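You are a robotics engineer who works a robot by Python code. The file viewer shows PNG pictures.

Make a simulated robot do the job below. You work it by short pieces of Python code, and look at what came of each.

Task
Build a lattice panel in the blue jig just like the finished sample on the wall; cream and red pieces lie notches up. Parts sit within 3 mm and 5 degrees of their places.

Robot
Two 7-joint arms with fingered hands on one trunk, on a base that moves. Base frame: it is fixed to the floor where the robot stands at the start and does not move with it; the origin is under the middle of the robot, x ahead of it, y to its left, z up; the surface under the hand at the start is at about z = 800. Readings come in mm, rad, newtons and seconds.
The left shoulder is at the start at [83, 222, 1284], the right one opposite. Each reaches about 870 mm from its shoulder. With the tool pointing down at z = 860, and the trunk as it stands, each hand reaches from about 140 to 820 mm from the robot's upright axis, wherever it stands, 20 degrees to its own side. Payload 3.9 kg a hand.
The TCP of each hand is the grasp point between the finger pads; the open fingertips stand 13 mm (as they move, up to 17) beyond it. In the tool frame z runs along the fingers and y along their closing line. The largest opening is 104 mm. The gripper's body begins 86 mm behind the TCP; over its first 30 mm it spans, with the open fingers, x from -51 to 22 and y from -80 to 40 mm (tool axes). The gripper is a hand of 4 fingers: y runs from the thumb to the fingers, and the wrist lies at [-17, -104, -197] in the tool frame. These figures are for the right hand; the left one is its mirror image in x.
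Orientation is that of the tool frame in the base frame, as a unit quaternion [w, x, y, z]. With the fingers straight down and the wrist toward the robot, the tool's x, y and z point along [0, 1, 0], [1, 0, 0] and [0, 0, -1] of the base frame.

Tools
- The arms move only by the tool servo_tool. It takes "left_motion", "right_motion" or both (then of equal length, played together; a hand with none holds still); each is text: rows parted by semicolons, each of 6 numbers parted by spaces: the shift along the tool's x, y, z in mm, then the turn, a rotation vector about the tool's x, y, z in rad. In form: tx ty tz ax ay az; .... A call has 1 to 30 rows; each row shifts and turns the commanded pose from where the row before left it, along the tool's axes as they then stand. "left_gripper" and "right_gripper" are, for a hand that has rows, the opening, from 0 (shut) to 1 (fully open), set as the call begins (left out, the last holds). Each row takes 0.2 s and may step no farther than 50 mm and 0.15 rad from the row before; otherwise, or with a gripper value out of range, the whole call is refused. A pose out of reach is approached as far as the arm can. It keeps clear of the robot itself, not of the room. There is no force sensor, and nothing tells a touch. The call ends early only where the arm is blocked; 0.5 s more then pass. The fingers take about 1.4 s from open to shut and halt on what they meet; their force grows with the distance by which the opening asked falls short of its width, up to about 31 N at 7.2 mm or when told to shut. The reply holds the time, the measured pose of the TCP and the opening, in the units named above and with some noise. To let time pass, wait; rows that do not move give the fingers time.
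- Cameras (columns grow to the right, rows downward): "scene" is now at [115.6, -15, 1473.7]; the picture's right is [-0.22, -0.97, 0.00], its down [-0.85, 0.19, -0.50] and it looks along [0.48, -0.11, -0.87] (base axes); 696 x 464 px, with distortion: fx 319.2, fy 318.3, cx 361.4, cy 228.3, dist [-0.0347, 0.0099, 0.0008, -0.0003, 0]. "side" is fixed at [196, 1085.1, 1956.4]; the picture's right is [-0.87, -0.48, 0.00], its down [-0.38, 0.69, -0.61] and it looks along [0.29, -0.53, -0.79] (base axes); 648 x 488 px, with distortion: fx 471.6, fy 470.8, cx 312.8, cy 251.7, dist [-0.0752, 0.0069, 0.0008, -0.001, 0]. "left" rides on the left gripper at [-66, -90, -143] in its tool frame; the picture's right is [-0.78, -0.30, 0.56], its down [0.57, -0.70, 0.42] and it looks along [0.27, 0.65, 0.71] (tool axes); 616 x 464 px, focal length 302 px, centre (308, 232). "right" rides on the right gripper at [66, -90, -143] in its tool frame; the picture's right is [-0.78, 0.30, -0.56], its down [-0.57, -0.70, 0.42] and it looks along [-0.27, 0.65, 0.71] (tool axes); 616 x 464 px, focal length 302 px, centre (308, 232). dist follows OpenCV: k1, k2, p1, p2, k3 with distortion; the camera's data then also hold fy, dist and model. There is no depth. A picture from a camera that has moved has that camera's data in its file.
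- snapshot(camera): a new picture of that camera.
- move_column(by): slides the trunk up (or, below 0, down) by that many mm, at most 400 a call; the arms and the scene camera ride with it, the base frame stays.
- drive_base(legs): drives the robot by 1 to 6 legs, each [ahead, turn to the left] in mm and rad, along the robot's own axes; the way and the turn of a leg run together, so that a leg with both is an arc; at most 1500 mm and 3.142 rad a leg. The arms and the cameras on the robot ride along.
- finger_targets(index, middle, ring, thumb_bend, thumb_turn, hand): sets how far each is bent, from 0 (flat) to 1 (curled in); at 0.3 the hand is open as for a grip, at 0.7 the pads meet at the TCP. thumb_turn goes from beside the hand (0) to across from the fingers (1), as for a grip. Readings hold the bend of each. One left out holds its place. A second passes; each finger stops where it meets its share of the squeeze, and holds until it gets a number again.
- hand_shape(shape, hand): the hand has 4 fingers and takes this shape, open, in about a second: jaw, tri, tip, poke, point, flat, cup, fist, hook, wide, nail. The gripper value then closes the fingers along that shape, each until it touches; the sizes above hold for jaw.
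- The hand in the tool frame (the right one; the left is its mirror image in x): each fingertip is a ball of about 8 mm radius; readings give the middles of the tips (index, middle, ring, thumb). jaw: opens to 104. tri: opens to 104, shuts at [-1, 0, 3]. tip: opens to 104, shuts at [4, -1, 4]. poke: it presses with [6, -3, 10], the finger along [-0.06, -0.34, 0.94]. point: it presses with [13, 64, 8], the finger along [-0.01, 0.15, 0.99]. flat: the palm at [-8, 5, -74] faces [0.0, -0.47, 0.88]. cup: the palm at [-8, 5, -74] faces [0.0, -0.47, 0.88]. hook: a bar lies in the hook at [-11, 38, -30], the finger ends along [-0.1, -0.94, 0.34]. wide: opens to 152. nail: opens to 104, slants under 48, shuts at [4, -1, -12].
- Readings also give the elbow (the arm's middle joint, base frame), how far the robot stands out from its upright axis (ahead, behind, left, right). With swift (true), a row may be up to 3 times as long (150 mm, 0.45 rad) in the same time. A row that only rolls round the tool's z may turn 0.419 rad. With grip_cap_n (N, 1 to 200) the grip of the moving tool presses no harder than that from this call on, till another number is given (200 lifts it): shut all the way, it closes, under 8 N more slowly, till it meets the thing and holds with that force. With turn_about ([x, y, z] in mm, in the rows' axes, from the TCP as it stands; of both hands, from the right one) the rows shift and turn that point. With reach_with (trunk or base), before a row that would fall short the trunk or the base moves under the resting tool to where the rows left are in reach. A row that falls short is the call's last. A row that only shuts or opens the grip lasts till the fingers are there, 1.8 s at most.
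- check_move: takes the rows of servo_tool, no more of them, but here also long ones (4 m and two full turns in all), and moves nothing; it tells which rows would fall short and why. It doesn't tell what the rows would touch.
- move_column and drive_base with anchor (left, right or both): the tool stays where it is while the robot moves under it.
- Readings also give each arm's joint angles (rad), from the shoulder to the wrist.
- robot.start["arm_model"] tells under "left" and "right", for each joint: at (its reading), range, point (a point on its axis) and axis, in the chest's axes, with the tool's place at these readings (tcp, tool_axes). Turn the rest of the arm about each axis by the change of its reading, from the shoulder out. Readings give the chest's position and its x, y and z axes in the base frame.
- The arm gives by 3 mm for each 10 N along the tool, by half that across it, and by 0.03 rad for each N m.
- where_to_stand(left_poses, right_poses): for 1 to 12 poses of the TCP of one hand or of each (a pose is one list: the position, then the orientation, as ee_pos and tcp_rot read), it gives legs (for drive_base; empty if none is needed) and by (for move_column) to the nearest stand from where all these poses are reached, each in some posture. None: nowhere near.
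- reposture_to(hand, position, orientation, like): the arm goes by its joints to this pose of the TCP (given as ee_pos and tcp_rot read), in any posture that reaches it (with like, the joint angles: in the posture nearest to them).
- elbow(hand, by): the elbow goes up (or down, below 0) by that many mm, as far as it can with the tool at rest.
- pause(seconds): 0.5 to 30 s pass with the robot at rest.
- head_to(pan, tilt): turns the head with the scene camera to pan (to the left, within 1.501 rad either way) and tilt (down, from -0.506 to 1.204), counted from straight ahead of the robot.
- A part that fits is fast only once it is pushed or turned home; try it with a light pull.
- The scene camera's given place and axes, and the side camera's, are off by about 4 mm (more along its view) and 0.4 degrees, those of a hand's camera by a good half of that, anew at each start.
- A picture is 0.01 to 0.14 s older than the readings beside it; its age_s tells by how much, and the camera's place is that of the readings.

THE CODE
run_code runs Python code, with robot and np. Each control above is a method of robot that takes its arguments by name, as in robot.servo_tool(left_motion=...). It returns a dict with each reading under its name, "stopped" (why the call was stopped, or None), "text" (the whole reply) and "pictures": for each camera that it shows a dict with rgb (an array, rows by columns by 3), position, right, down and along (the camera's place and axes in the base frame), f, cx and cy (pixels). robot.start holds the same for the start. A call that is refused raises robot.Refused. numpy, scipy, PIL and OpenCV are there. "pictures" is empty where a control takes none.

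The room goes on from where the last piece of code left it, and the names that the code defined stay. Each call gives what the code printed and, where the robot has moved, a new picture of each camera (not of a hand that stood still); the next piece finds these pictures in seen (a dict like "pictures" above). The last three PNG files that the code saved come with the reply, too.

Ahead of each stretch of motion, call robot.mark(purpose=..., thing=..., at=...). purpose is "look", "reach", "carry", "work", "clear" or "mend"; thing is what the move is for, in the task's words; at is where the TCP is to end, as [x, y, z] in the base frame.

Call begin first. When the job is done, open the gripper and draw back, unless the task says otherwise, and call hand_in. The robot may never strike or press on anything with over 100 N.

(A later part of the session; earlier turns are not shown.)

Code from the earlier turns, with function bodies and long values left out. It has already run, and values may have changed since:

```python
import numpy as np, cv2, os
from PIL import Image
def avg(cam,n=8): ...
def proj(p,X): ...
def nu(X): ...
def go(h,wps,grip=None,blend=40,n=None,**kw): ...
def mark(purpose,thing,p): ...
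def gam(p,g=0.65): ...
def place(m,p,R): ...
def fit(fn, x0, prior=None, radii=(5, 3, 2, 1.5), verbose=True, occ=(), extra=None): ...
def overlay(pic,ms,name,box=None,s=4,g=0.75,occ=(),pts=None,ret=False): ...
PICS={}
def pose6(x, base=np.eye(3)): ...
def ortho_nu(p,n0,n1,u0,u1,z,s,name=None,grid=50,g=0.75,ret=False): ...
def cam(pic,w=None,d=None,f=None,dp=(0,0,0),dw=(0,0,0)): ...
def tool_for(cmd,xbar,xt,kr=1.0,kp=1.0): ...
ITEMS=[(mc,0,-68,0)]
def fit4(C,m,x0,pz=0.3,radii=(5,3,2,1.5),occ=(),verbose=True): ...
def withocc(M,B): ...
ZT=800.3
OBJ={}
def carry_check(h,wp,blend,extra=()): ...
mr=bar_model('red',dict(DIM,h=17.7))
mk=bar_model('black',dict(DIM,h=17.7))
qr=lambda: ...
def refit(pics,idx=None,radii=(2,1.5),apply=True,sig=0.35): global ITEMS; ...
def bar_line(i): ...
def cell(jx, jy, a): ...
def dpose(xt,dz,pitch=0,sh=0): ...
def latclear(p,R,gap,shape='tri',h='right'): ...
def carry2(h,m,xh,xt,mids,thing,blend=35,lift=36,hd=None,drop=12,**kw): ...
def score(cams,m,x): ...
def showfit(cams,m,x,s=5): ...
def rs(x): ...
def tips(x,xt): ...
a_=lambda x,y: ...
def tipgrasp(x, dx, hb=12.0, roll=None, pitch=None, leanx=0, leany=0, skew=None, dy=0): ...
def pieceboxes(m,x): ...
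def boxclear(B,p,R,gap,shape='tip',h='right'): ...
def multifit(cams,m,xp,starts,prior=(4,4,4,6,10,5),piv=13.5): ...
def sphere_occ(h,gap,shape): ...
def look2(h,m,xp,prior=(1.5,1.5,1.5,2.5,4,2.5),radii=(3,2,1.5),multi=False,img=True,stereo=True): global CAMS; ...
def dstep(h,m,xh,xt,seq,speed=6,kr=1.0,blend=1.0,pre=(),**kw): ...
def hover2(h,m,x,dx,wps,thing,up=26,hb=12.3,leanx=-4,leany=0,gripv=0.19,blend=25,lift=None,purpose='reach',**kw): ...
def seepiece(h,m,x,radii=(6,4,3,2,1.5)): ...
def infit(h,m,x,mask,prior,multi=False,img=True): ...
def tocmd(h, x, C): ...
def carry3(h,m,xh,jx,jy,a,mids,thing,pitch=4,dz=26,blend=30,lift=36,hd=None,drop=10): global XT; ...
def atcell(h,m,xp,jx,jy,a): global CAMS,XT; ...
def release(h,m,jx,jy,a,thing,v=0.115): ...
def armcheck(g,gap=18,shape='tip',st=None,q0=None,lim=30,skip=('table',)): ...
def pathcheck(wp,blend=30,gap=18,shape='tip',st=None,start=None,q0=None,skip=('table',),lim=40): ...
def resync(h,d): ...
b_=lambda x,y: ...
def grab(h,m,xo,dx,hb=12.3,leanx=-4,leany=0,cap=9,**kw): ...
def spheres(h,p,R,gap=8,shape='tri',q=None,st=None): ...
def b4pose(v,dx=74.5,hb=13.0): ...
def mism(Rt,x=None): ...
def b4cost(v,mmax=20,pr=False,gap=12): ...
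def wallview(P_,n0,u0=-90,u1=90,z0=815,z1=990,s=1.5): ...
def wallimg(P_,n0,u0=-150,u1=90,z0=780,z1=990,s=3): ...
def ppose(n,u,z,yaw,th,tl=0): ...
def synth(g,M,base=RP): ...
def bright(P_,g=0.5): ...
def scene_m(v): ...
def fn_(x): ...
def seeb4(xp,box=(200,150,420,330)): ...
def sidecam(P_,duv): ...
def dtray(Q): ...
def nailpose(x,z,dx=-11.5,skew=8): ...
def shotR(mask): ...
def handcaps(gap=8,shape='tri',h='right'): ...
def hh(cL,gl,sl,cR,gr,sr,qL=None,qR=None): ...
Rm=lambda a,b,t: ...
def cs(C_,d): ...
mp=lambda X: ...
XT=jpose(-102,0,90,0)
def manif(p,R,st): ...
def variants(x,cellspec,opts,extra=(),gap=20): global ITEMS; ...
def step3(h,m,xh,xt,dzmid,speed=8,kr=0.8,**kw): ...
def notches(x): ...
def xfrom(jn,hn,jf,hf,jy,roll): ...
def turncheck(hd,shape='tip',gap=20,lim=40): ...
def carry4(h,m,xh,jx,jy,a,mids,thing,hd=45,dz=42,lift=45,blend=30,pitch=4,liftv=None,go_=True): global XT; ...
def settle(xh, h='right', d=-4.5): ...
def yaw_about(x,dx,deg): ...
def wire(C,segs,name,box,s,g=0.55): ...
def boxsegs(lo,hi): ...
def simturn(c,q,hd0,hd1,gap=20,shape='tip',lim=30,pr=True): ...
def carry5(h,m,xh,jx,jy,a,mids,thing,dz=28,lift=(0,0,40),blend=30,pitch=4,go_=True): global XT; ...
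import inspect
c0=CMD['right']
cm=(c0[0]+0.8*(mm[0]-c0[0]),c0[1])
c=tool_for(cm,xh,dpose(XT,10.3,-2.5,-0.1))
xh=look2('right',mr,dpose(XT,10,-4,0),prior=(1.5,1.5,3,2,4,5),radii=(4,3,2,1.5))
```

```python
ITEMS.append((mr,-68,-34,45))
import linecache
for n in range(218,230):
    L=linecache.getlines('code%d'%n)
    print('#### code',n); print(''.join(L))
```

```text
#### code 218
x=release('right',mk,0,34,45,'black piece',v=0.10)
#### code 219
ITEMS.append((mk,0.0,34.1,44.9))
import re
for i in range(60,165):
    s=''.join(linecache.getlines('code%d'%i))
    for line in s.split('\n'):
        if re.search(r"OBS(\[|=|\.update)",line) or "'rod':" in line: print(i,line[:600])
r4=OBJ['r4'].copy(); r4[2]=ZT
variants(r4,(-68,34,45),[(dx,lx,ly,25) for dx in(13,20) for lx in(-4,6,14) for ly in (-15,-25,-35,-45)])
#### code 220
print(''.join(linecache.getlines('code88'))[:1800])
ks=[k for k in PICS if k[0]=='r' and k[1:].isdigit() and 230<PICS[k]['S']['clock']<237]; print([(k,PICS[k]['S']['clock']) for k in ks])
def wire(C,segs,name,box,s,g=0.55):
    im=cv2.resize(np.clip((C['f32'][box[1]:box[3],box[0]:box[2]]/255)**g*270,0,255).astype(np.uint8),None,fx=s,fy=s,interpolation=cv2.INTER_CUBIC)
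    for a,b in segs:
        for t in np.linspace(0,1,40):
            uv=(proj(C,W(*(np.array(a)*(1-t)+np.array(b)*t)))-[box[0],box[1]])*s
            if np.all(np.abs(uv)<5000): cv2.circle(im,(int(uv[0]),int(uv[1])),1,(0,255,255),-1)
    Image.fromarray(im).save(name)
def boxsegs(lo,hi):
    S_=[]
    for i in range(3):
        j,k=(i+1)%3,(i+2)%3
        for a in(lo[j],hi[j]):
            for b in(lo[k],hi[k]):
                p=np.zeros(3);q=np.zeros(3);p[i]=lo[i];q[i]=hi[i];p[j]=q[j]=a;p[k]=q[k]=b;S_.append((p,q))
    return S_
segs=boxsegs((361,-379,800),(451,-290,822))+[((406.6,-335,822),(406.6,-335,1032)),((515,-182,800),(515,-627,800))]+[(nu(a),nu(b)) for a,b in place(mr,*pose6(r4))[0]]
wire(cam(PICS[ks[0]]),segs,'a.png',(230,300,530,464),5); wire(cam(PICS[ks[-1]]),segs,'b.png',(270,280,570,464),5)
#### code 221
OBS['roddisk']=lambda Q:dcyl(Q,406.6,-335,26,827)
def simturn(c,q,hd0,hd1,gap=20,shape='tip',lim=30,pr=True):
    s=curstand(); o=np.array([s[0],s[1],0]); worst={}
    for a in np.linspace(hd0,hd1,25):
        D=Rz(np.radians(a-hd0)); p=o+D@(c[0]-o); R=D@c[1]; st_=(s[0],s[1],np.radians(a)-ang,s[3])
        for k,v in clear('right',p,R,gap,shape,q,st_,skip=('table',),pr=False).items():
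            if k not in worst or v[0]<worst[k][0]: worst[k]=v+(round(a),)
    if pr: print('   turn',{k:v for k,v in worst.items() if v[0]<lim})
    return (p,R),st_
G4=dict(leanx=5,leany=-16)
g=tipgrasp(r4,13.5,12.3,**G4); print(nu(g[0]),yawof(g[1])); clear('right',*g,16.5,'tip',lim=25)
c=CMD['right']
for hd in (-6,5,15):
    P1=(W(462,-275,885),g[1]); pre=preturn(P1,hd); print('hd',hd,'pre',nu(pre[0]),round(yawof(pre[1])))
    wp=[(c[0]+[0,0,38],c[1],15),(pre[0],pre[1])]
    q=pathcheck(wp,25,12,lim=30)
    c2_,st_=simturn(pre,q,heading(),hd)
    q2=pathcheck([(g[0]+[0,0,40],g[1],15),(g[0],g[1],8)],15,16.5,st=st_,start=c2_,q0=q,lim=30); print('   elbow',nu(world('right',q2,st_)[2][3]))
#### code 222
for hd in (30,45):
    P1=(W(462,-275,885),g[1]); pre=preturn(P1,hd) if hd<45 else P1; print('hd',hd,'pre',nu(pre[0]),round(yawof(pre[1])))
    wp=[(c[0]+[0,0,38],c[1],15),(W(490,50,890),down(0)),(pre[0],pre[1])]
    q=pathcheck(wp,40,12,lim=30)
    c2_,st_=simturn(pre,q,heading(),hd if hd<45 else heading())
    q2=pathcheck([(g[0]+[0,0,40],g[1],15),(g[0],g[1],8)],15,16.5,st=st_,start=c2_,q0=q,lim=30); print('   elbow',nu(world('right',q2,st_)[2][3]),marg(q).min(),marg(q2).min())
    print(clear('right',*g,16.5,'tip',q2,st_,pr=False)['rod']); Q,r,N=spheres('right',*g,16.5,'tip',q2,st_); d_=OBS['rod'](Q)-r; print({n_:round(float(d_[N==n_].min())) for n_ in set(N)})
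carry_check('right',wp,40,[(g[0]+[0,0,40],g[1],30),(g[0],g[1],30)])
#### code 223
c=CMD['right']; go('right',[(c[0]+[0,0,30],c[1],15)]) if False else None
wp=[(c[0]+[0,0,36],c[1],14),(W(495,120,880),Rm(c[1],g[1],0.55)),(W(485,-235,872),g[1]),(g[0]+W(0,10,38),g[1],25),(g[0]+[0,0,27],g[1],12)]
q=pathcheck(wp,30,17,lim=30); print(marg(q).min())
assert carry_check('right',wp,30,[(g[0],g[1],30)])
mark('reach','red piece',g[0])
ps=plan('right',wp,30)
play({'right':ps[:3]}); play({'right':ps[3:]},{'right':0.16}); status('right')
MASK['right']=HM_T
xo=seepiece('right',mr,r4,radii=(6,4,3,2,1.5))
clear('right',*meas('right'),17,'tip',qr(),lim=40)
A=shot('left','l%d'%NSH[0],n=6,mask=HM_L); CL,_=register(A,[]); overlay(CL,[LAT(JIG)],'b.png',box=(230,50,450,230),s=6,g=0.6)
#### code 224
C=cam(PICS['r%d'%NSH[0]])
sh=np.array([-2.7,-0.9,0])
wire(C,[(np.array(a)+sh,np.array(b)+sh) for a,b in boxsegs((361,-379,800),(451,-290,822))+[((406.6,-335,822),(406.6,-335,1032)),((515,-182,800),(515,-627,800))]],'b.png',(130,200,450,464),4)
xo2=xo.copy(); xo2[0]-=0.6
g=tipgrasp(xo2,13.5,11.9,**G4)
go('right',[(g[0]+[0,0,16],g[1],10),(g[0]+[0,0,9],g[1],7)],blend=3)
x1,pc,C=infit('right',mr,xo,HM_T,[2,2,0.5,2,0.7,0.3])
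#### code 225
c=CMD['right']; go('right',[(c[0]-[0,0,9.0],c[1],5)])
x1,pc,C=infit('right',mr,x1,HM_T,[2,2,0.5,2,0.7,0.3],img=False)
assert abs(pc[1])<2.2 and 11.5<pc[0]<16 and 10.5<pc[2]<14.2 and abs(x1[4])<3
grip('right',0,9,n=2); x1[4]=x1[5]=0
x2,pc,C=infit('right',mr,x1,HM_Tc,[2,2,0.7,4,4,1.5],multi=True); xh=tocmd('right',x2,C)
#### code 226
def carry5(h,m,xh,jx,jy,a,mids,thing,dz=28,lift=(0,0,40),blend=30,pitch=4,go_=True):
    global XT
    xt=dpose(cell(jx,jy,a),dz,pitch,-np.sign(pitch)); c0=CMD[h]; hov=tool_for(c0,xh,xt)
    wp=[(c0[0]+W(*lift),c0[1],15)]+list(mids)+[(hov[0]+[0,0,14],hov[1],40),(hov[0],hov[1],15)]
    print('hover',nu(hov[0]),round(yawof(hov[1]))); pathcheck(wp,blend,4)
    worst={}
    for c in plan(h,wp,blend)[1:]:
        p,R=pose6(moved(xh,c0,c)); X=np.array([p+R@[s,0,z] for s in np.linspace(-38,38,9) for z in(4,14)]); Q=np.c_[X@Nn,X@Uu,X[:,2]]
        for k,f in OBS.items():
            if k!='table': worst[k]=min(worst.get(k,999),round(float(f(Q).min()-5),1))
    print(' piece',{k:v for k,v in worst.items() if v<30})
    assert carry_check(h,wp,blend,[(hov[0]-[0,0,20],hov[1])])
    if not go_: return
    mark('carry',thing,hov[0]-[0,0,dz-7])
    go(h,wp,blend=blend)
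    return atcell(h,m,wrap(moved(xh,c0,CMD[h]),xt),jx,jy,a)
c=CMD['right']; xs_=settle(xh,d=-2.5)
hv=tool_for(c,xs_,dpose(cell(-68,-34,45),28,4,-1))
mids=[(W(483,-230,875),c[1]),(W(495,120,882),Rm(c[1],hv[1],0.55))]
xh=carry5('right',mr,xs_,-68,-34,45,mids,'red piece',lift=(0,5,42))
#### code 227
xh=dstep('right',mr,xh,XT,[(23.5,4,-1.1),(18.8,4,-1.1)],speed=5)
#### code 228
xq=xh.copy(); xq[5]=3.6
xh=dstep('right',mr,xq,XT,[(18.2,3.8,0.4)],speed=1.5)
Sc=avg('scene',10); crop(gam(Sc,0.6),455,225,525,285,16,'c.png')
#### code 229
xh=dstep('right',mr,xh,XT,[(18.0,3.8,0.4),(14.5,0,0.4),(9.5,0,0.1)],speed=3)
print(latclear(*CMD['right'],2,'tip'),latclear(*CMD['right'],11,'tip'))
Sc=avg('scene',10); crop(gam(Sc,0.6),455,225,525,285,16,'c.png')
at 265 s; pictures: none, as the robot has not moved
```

```python
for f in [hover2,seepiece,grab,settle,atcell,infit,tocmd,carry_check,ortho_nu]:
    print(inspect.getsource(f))
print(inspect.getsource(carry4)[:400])
for k in ['r209','r210','r211','r212','r213']:
    print(k,PICS[k]['S']['clock'],nu(PICS[k]['position']))
for k,nm in [('r213','a.png'),('r214','b.png')]:
    print(k,PICS[k]['S']['clock'],nu(PICS[k]['position']))
    Image.fromarray(gam(PICS[k],0.65)).resize((1232,928),Image.LANCZOS).save(nm)
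```

```text
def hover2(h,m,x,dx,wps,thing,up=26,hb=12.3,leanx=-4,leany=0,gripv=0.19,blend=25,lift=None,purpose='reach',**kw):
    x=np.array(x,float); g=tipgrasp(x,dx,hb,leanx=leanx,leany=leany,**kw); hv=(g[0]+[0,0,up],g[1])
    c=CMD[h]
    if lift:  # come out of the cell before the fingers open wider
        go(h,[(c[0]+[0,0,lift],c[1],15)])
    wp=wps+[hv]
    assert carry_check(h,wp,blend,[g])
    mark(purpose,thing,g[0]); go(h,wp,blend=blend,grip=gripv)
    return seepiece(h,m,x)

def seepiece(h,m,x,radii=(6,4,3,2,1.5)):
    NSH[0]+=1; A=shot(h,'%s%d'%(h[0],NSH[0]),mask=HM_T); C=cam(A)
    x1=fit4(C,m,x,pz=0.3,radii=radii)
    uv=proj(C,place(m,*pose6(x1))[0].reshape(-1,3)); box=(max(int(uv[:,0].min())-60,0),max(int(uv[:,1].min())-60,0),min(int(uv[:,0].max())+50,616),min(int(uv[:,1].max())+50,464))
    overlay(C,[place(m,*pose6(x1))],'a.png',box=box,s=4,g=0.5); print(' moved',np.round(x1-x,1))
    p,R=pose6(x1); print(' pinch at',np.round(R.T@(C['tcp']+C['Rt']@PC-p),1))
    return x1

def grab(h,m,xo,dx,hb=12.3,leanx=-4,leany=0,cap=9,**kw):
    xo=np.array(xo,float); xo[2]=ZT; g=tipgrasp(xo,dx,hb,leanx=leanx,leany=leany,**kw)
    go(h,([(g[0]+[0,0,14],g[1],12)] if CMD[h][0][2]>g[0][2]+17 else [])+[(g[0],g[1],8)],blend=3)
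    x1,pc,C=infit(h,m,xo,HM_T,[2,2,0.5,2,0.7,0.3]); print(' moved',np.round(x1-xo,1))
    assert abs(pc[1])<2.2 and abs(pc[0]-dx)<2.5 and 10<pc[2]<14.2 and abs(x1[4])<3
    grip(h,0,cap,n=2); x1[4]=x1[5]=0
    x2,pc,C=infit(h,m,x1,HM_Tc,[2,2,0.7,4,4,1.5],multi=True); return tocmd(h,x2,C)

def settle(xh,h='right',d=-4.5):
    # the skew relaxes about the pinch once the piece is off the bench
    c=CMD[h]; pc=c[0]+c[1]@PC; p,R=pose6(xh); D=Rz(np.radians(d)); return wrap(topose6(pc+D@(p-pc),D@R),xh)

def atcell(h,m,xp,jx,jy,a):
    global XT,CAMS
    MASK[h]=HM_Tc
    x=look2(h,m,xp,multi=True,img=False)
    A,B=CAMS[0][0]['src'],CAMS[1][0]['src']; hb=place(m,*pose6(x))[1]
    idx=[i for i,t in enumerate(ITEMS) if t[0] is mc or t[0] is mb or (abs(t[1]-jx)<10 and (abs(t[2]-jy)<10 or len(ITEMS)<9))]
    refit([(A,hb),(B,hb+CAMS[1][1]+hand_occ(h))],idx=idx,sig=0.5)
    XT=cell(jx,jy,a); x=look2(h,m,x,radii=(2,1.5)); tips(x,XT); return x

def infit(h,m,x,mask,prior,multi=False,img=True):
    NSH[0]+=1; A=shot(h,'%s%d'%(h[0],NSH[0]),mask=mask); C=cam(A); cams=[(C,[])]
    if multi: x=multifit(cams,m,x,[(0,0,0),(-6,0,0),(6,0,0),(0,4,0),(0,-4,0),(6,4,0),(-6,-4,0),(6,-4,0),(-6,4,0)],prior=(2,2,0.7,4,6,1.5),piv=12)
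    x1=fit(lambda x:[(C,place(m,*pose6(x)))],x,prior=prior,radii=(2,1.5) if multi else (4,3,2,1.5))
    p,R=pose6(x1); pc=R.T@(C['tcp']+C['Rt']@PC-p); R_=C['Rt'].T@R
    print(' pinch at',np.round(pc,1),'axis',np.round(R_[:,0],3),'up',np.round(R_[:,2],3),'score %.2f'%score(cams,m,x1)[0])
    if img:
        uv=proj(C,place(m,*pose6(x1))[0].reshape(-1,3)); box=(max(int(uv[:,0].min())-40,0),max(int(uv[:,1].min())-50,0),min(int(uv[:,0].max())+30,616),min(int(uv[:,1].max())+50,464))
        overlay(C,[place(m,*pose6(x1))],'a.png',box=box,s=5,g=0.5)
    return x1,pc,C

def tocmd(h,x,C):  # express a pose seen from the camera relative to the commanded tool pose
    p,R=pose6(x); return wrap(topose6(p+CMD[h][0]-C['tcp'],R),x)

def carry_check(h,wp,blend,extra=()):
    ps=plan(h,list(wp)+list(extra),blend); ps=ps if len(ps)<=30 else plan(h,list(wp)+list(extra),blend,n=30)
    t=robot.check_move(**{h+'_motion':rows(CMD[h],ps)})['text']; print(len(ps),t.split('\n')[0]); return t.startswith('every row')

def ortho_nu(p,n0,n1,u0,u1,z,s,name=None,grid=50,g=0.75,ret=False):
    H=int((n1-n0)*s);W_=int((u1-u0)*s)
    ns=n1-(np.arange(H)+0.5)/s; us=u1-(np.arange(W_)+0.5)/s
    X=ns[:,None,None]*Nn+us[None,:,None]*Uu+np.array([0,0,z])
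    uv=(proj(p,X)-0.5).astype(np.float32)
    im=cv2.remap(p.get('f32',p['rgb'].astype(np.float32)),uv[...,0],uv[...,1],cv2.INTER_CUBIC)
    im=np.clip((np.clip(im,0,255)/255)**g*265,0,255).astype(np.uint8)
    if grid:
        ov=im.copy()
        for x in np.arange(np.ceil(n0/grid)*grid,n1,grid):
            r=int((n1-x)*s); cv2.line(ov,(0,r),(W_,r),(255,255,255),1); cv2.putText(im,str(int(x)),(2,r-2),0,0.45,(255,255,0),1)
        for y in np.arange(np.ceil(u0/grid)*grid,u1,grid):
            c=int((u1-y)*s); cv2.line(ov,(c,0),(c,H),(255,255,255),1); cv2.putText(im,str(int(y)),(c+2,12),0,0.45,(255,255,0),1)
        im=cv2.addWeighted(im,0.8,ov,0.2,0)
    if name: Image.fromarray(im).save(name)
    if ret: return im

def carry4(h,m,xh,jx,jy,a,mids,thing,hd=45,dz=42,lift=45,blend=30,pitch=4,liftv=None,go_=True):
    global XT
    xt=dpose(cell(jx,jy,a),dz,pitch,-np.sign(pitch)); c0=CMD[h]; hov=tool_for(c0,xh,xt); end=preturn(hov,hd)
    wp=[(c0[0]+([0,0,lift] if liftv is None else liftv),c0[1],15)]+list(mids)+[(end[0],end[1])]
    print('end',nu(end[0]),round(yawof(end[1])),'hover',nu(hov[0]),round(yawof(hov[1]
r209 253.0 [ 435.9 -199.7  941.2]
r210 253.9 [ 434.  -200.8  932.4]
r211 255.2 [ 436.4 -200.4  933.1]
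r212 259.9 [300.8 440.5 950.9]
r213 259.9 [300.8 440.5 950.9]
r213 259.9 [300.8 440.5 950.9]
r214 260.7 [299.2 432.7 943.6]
at 265 s; pictures: a.png, b.png
```

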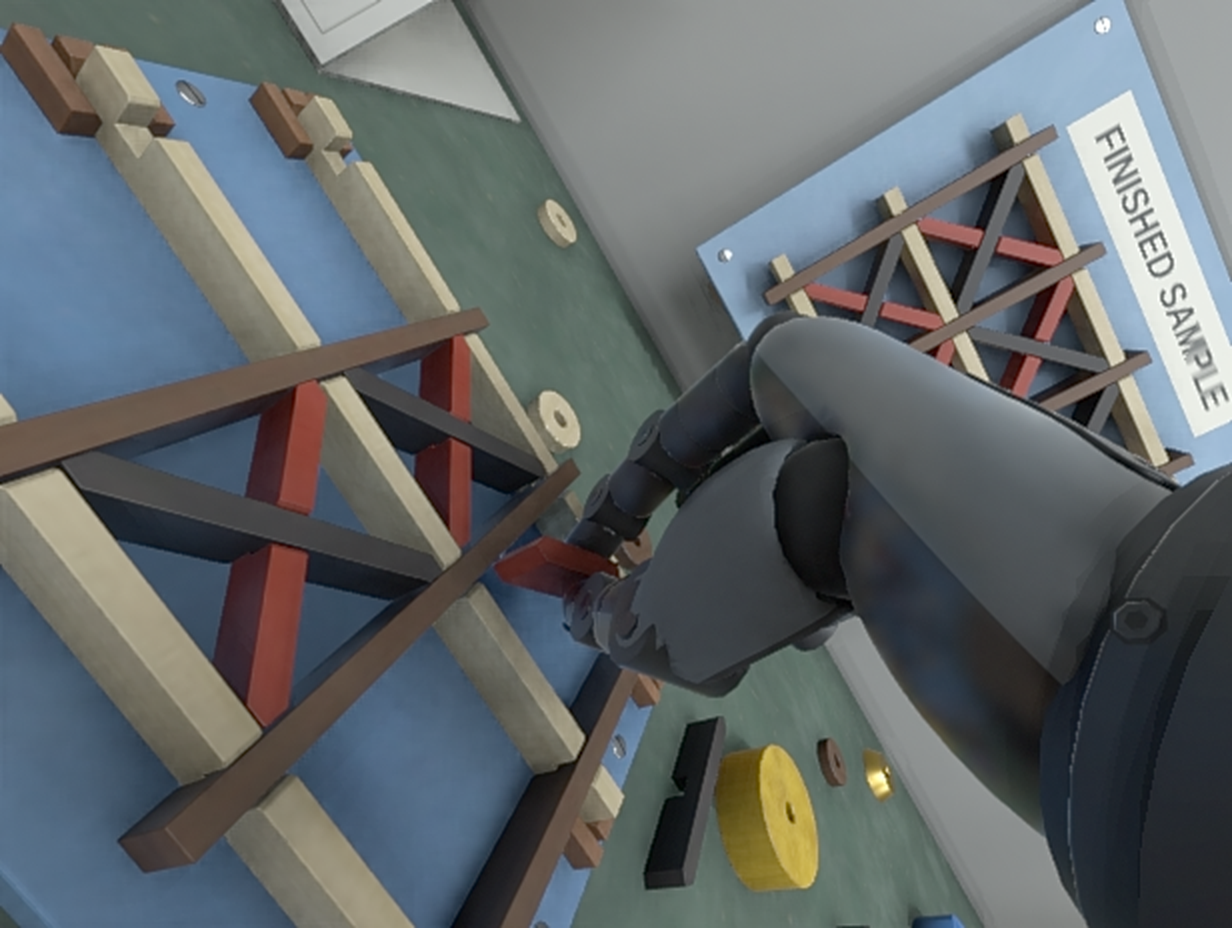

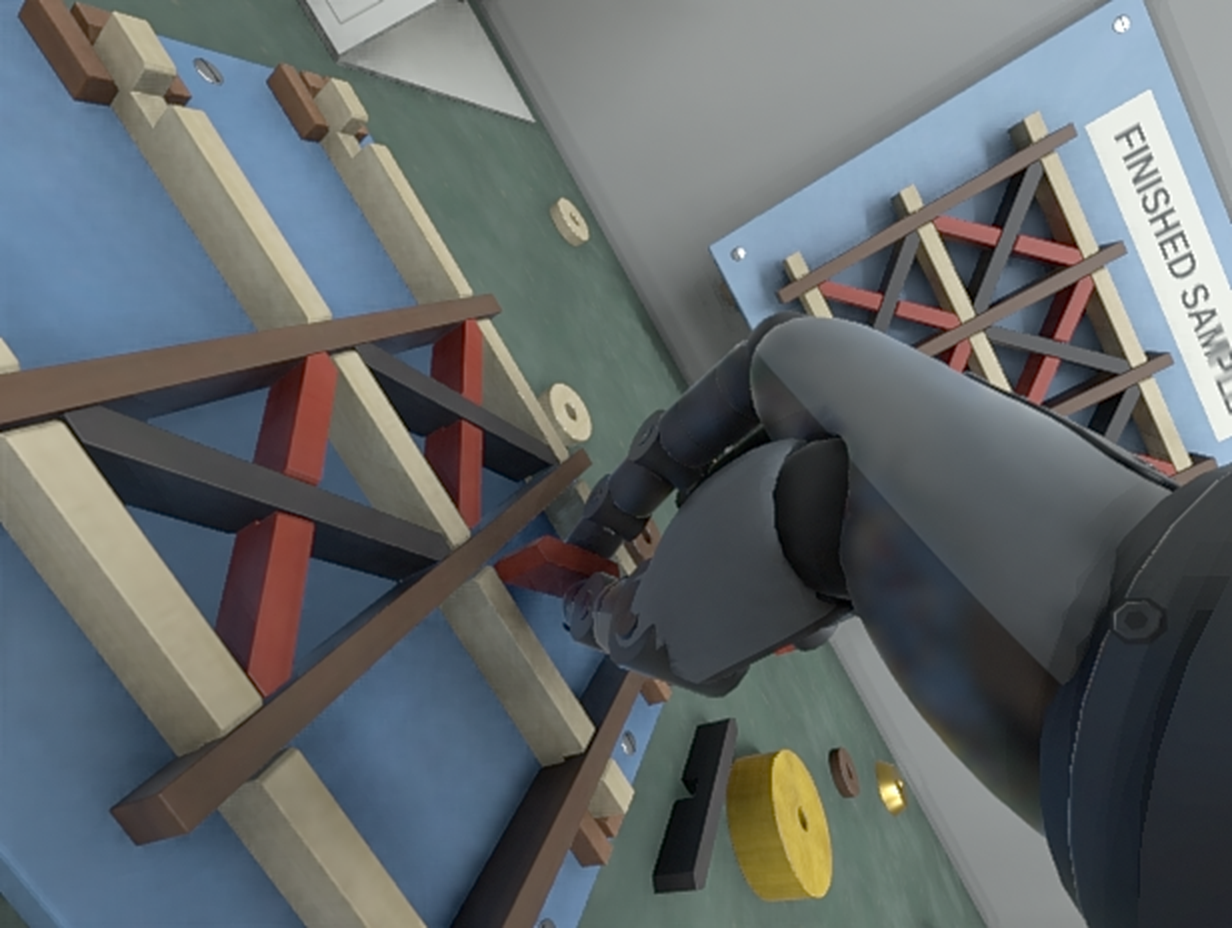

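```python
Image.fromarray(gam(PICS['r209'],0.6)).resize((1232,928),Image.LANCZOS).save('a.png')
L=[(k,round(p['S']['clock'],1),nu(p['position']).round()) for k,p in PICS.items() if 'S' in p and nu(p['position'])[1]<-100]
print(L)
print([k for k,p in PICS.items() if 'S' not in p])
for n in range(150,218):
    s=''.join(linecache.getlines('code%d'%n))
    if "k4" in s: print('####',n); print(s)
```

```text
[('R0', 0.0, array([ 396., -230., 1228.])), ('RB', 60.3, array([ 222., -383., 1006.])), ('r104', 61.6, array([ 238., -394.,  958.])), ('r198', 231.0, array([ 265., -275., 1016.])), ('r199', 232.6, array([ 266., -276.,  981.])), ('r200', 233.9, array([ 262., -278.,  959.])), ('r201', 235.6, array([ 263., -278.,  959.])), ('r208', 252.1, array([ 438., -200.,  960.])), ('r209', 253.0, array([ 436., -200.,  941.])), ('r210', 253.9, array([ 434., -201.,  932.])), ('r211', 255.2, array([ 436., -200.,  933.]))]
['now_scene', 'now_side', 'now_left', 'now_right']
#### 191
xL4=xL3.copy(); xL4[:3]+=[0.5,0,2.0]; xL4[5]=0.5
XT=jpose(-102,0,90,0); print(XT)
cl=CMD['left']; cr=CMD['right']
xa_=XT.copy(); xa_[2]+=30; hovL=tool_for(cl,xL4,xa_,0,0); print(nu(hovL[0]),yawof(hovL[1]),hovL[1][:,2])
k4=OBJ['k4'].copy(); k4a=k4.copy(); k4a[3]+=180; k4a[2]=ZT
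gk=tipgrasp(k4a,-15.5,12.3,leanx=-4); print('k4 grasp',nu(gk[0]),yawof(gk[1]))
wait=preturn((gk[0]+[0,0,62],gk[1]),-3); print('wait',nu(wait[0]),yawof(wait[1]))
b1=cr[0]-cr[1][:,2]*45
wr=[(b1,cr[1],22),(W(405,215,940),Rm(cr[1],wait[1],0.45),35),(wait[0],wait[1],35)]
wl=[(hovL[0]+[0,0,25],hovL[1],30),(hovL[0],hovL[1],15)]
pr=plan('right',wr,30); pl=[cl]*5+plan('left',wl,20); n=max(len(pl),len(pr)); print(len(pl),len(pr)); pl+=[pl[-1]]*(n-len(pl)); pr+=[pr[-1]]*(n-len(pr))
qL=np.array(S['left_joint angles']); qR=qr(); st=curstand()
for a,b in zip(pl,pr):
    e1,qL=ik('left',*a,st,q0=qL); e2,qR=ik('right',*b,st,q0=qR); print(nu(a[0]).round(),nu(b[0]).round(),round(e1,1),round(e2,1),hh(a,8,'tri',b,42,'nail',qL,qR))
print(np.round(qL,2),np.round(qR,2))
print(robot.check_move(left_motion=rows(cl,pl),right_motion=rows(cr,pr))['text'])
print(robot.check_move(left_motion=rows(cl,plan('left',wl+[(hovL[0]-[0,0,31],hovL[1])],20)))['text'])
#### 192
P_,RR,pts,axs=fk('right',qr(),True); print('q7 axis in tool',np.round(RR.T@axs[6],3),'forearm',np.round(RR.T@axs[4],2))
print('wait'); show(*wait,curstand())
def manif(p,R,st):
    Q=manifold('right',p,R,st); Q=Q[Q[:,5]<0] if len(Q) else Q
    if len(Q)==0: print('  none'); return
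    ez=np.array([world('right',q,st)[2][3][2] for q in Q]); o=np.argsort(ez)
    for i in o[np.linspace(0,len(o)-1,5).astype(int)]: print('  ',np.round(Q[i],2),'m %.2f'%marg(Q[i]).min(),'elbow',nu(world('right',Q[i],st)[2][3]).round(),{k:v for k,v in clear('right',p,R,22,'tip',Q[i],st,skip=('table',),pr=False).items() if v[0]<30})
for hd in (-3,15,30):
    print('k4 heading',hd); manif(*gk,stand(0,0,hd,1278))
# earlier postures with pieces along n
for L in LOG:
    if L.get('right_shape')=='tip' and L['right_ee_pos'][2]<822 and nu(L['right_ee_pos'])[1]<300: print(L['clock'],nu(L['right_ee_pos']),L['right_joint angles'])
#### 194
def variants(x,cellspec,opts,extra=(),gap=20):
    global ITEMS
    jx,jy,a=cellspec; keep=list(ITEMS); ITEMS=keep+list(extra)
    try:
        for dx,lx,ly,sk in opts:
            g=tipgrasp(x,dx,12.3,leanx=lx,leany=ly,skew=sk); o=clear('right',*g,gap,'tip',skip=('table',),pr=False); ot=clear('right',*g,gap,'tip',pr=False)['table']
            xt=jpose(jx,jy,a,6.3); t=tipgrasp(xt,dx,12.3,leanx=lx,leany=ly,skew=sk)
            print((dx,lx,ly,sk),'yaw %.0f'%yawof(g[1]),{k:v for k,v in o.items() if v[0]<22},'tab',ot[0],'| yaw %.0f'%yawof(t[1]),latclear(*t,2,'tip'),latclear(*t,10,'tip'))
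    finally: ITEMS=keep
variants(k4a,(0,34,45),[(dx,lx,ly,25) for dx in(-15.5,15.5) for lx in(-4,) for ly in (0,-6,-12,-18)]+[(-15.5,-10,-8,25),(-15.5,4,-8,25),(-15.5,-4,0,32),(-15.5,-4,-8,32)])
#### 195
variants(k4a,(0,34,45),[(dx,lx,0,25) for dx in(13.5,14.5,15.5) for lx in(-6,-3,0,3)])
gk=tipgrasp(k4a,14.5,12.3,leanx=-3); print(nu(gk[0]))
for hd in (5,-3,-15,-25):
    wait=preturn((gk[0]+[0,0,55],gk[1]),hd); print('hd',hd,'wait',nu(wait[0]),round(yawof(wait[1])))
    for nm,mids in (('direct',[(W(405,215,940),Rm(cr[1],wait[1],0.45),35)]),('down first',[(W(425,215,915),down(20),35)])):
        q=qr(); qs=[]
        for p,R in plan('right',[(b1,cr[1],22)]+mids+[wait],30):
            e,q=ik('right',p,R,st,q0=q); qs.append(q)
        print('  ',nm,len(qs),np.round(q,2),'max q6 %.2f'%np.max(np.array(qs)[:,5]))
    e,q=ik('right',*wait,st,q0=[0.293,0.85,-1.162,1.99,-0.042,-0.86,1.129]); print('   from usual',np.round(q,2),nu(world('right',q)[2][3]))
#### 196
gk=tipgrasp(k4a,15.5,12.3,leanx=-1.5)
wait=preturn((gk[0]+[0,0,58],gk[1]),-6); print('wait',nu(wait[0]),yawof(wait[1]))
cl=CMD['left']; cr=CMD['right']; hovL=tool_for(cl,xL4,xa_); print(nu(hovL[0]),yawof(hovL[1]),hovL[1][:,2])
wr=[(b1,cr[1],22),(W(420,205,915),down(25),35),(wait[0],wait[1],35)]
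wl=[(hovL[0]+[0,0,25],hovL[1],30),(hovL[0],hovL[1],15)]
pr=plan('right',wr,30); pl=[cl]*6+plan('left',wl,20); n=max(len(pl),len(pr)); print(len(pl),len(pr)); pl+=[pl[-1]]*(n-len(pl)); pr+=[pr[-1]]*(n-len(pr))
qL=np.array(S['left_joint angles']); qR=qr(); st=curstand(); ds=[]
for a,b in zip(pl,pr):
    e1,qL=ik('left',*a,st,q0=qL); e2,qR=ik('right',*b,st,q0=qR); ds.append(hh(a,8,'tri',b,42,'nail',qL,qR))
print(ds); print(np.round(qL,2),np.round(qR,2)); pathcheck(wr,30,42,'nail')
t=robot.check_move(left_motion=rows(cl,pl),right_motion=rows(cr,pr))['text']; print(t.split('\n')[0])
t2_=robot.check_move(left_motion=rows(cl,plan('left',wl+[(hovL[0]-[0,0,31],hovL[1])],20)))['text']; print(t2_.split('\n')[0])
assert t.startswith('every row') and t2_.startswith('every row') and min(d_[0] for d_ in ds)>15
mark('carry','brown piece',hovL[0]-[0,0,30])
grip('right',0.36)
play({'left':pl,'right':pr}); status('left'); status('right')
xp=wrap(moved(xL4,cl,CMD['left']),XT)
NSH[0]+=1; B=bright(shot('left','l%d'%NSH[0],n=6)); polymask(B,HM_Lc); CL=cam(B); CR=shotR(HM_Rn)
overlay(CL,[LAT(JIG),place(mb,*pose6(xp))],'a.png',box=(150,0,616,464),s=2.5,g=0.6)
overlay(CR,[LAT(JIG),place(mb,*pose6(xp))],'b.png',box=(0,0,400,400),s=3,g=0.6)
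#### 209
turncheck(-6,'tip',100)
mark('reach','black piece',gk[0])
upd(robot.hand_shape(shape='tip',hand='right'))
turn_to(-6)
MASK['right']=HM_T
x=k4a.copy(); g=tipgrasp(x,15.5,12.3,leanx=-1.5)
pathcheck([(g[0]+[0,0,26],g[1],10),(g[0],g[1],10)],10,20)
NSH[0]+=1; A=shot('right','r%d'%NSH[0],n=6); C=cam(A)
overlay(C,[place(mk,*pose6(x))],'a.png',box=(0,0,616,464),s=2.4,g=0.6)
at 265 s; pictures: a.png
```

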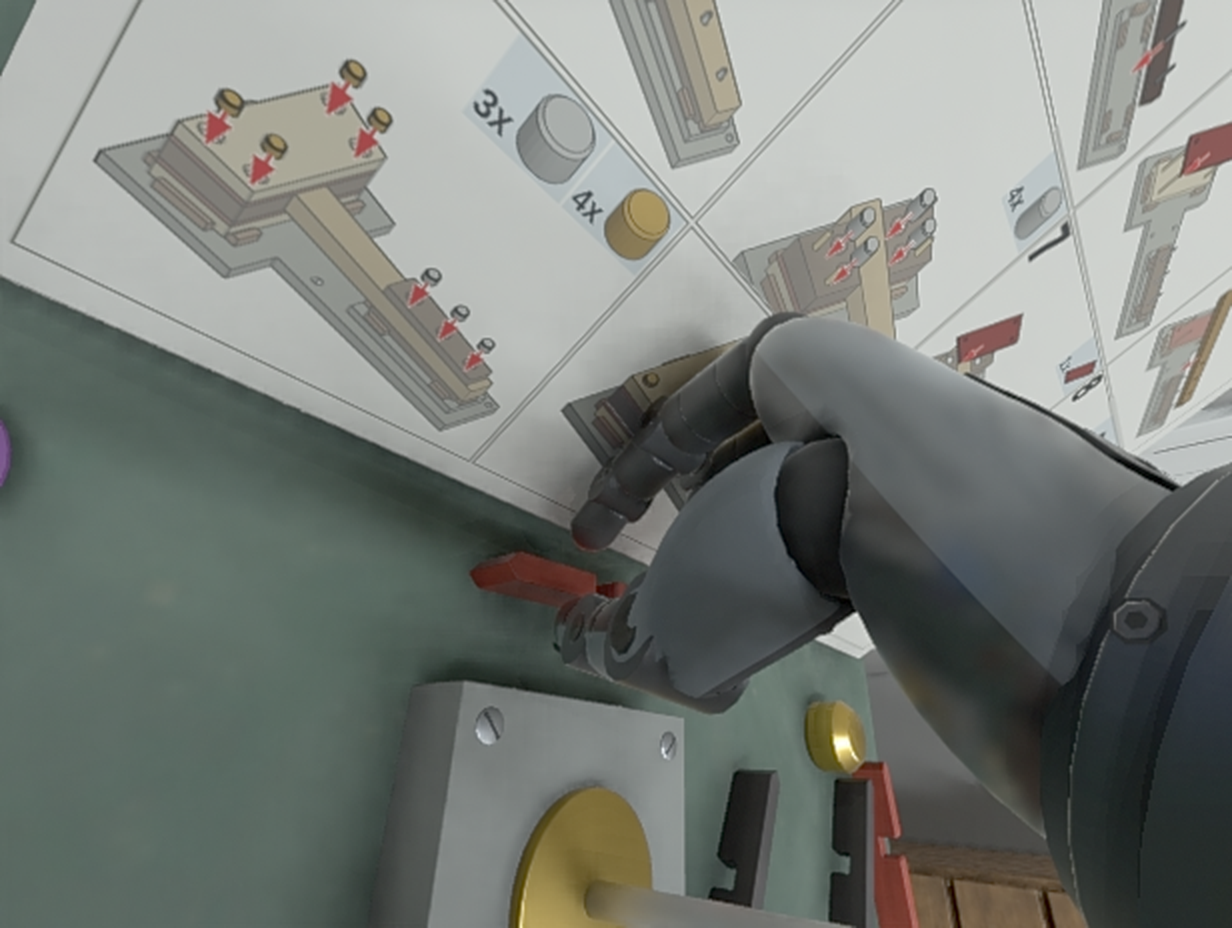

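```python
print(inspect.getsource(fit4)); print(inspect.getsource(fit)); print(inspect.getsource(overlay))
G={'k5':(mk,np.array([400.8,-433.7,ZT,-27.5,0,0])),'k6':(mk,np.array([394,-542,ZT,-27,0,0])),'r5':(mr,np.array([397,-588,ZT,10,0,0]))}
print(OBJ['k5'])
for k,nm in [('r198','a.png'),('r208','b.png'),('R0','c.png')]:
    C=cam(PICS[k]); uv=np.vstack([proj(C,place(m,*pose6(x))[0].reshape(-1,3)) for m,x in G.values()])
    box=(max(int(uv[:,0].min())-40,0),max(int(uv[:,1].min())-40,0),min(int(uv[:,0].max())+40,616),min(int(uv[:,1].max())+40,464)); print(k,box)
    if box[2]>box[0] and box[3]>box[1]: overlay(C,[place(m,*pose6(x)) for m,x in G.values()],nm,box=box,s=5,g=0.55)
```

```text
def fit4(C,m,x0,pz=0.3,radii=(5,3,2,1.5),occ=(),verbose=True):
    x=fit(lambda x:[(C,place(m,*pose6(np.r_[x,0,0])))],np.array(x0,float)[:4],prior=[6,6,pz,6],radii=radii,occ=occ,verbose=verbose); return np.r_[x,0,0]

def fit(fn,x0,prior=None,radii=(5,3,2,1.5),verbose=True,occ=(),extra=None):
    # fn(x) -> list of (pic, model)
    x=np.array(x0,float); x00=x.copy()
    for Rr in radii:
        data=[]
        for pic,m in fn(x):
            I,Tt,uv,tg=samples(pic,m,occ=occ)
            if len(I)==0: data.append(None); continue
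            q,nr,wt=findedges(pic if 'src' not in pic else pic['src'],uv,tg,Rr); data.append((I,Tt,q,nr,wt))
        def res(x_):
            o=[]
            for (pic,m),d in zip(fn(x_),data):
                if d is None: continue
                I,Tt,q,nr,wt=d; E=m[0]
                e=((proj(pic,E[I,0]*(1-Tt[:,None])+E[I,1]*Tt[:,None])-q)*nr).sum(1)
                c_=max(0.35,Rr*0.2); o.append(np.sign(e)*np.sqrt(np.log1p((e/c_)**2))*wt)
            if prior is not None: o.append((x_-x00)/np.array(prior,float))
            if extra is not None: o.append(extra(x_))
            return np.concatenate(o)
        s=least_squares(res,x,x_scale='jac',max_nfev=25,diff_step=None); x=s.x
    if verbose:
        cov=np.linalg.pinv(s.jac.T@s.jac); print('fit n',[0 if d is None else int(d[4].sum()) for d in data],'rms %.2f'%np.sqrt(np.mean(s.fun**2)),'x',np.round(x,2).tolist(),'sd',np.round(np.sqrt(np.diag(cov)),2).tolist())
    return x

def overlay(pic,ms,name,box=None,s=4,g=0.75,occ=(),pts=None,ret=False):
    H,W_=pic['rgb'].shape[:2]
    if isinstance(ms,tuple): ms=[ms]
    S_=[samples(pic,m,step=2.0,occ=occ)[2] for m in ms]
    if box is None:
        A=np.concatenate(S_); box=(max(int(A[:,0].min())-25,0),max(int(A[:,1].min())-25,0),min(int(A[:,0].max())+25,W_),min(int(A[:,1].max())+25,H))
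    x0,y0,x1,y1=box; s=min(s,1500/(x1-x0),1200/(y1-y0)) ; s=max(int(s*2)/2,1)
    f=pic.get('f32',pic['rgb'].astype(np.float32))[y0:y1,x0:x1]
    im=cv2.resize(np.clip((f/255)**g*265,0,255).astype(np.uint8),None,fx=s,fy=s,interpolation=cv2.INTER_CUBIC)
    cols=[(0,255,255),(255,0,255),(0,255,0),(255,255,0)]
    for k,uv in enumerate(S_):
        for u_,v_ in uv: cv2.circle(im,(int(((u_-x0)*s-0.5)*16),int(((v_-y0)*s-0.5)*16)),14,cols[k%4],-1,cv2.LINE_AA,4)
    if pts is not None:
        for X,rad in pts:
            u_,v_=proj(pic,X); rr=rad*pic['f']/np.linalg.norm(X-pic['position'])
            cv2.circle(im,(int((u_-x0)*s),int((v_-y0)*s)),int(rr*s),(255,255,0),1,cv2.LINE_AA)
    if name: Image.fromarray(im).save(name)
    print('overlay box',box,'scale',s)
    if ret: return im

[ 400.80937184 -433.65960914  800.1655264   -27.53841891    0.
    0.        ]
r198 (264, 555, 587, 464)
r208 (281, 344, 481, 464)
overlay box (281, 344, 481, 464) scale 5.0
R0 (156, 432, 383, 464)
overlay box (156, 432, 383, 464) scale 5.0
at 265 s; pictures: b.png, c.png
```

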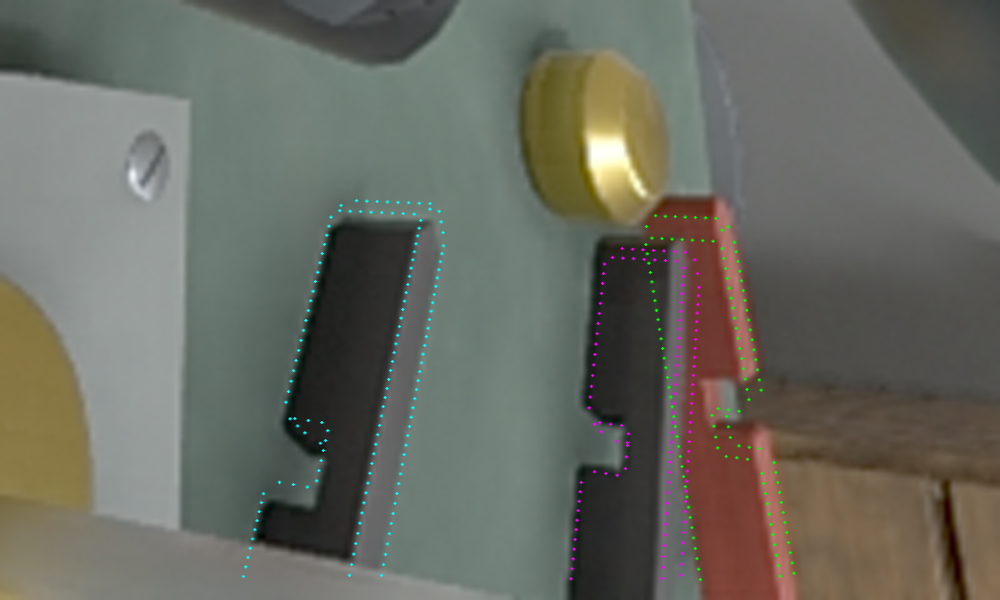

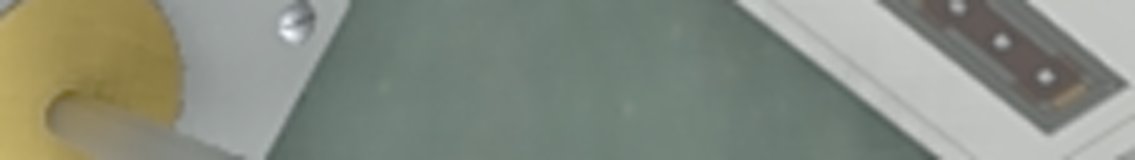

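```python
print([ (k,p.get('name',None), round(p['S']['clock'],1)) for k,p in PICS.items() if 'S' in p and not(k[0] in 'rl' and k[1:].isdigit())])
Cs=[cam(PICS[k]) for k in ('r208','r209','r211')]
G2={}
G['k5']=(mk,np.array([397.5,-433,ZT,-27.5,0,0])); G['k6']=(mk,np.array([395,-540,ZT,-27,0,0])); G['r5']=(mr,np.array([406,-586,ZT,10,0,0]))
for k,(m,x) in G.items():
    oc=[] if k!='r5' else place(mk,*pose6(G2['k6']))[1]
    x1=fit(lambda x:[(C,withocc(place(m,*pose6(np.r_[x,0,0])),oc)) for C in Cs],x[:4],prior=[6,6,0.3,6],radii=(4,3,2,1.5)); G2[k]=np.r_[x1,0,0]
overlay(Cs[0],[place(G[k][0],*pose6(x)) for k,x in G2.items()],'a.png',box=(281,344,481,464),s=6,g=0.55)
Sd=avg('side',6)
ortho_nu(Sd,290,560,-680,-250,ZT+9,3,'b.png')
def ray_z(C,uv,z):
    d=C['along']+C['right']*(uv[0]-C['cx'])/C['f']+C['down']*(uv[1]-C['cy'])/C['f']; return C['position']+d*(z-C['position'][2])/d[2]
C=Cs[0]
for uv,z in [((281+522/5,344+130/5),ZT),((281+550/5,344+52/5),ZT),((281+565/5,344+215/5),ZT)]: print(nu(ray_z(C,uv,z)))
```

```text
[('L0', None, 0.0), ('L1', None, 6.1), ('R0', None, 0.0), ('L2', None, 7.5), ('L3', None, 8.1), ('L4', None, 9.7), ('L5', None, 11.0), ('L6', None, 12.5), ('L7', None, 14.5), ('L8', None, 15.3), ('L9', None, 16.4), ('L10', None, 19.3), ('L11', None, 21.9), ('L12', None, 23.4), ('L13', None, 24.9), ('L14', None, 25.9), ('L15', None, 29.6), ('L16', None, 35.6), ('R1', None, 35.6), ('R2', None, 40.1), ('L17', None, 40.1), ('R3', None, 42.0), ('L18', None, 42.0), ('R4', None, 44.4), ('R5', None, 49.3), ('L19', None, 49.3), ('RA', None, 57.5), ('LA', None, 57.5), ('RB', None, 60.3), ('rel_b1', None, 86.8), ('rel_b2', None, 99.8), ('lj1', None, 104.6), ('lpoint', None, 157.4), ('rpoint', None, 157.4)]
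fit n [106, 105, 106] rms 0.97 x [398.65, -432.58, 800.32, -27.86] sd [0.06, 0.34, 0.19, 0.17]
fit n [93, 100, 103] rms 0.97 x [396.17, -538.46, 800.97, -23.05] sd [0.08, 0.51, 0.2, 0.23]
fit n [75, 71, 71] rms 0.86 x [406.08, -583.5, 801.24, 9.61] sd [0.12, 0.68, 0.24, 0.27]
overlay box (281, 344, 481, 464) scale 6.0
[ 452.9 -520.3  800.3]
[ 469.7 -536.3  800.3]
[ 437.3 -537.4  800.3]
at 265 s; pictures: a.png, b.png
```

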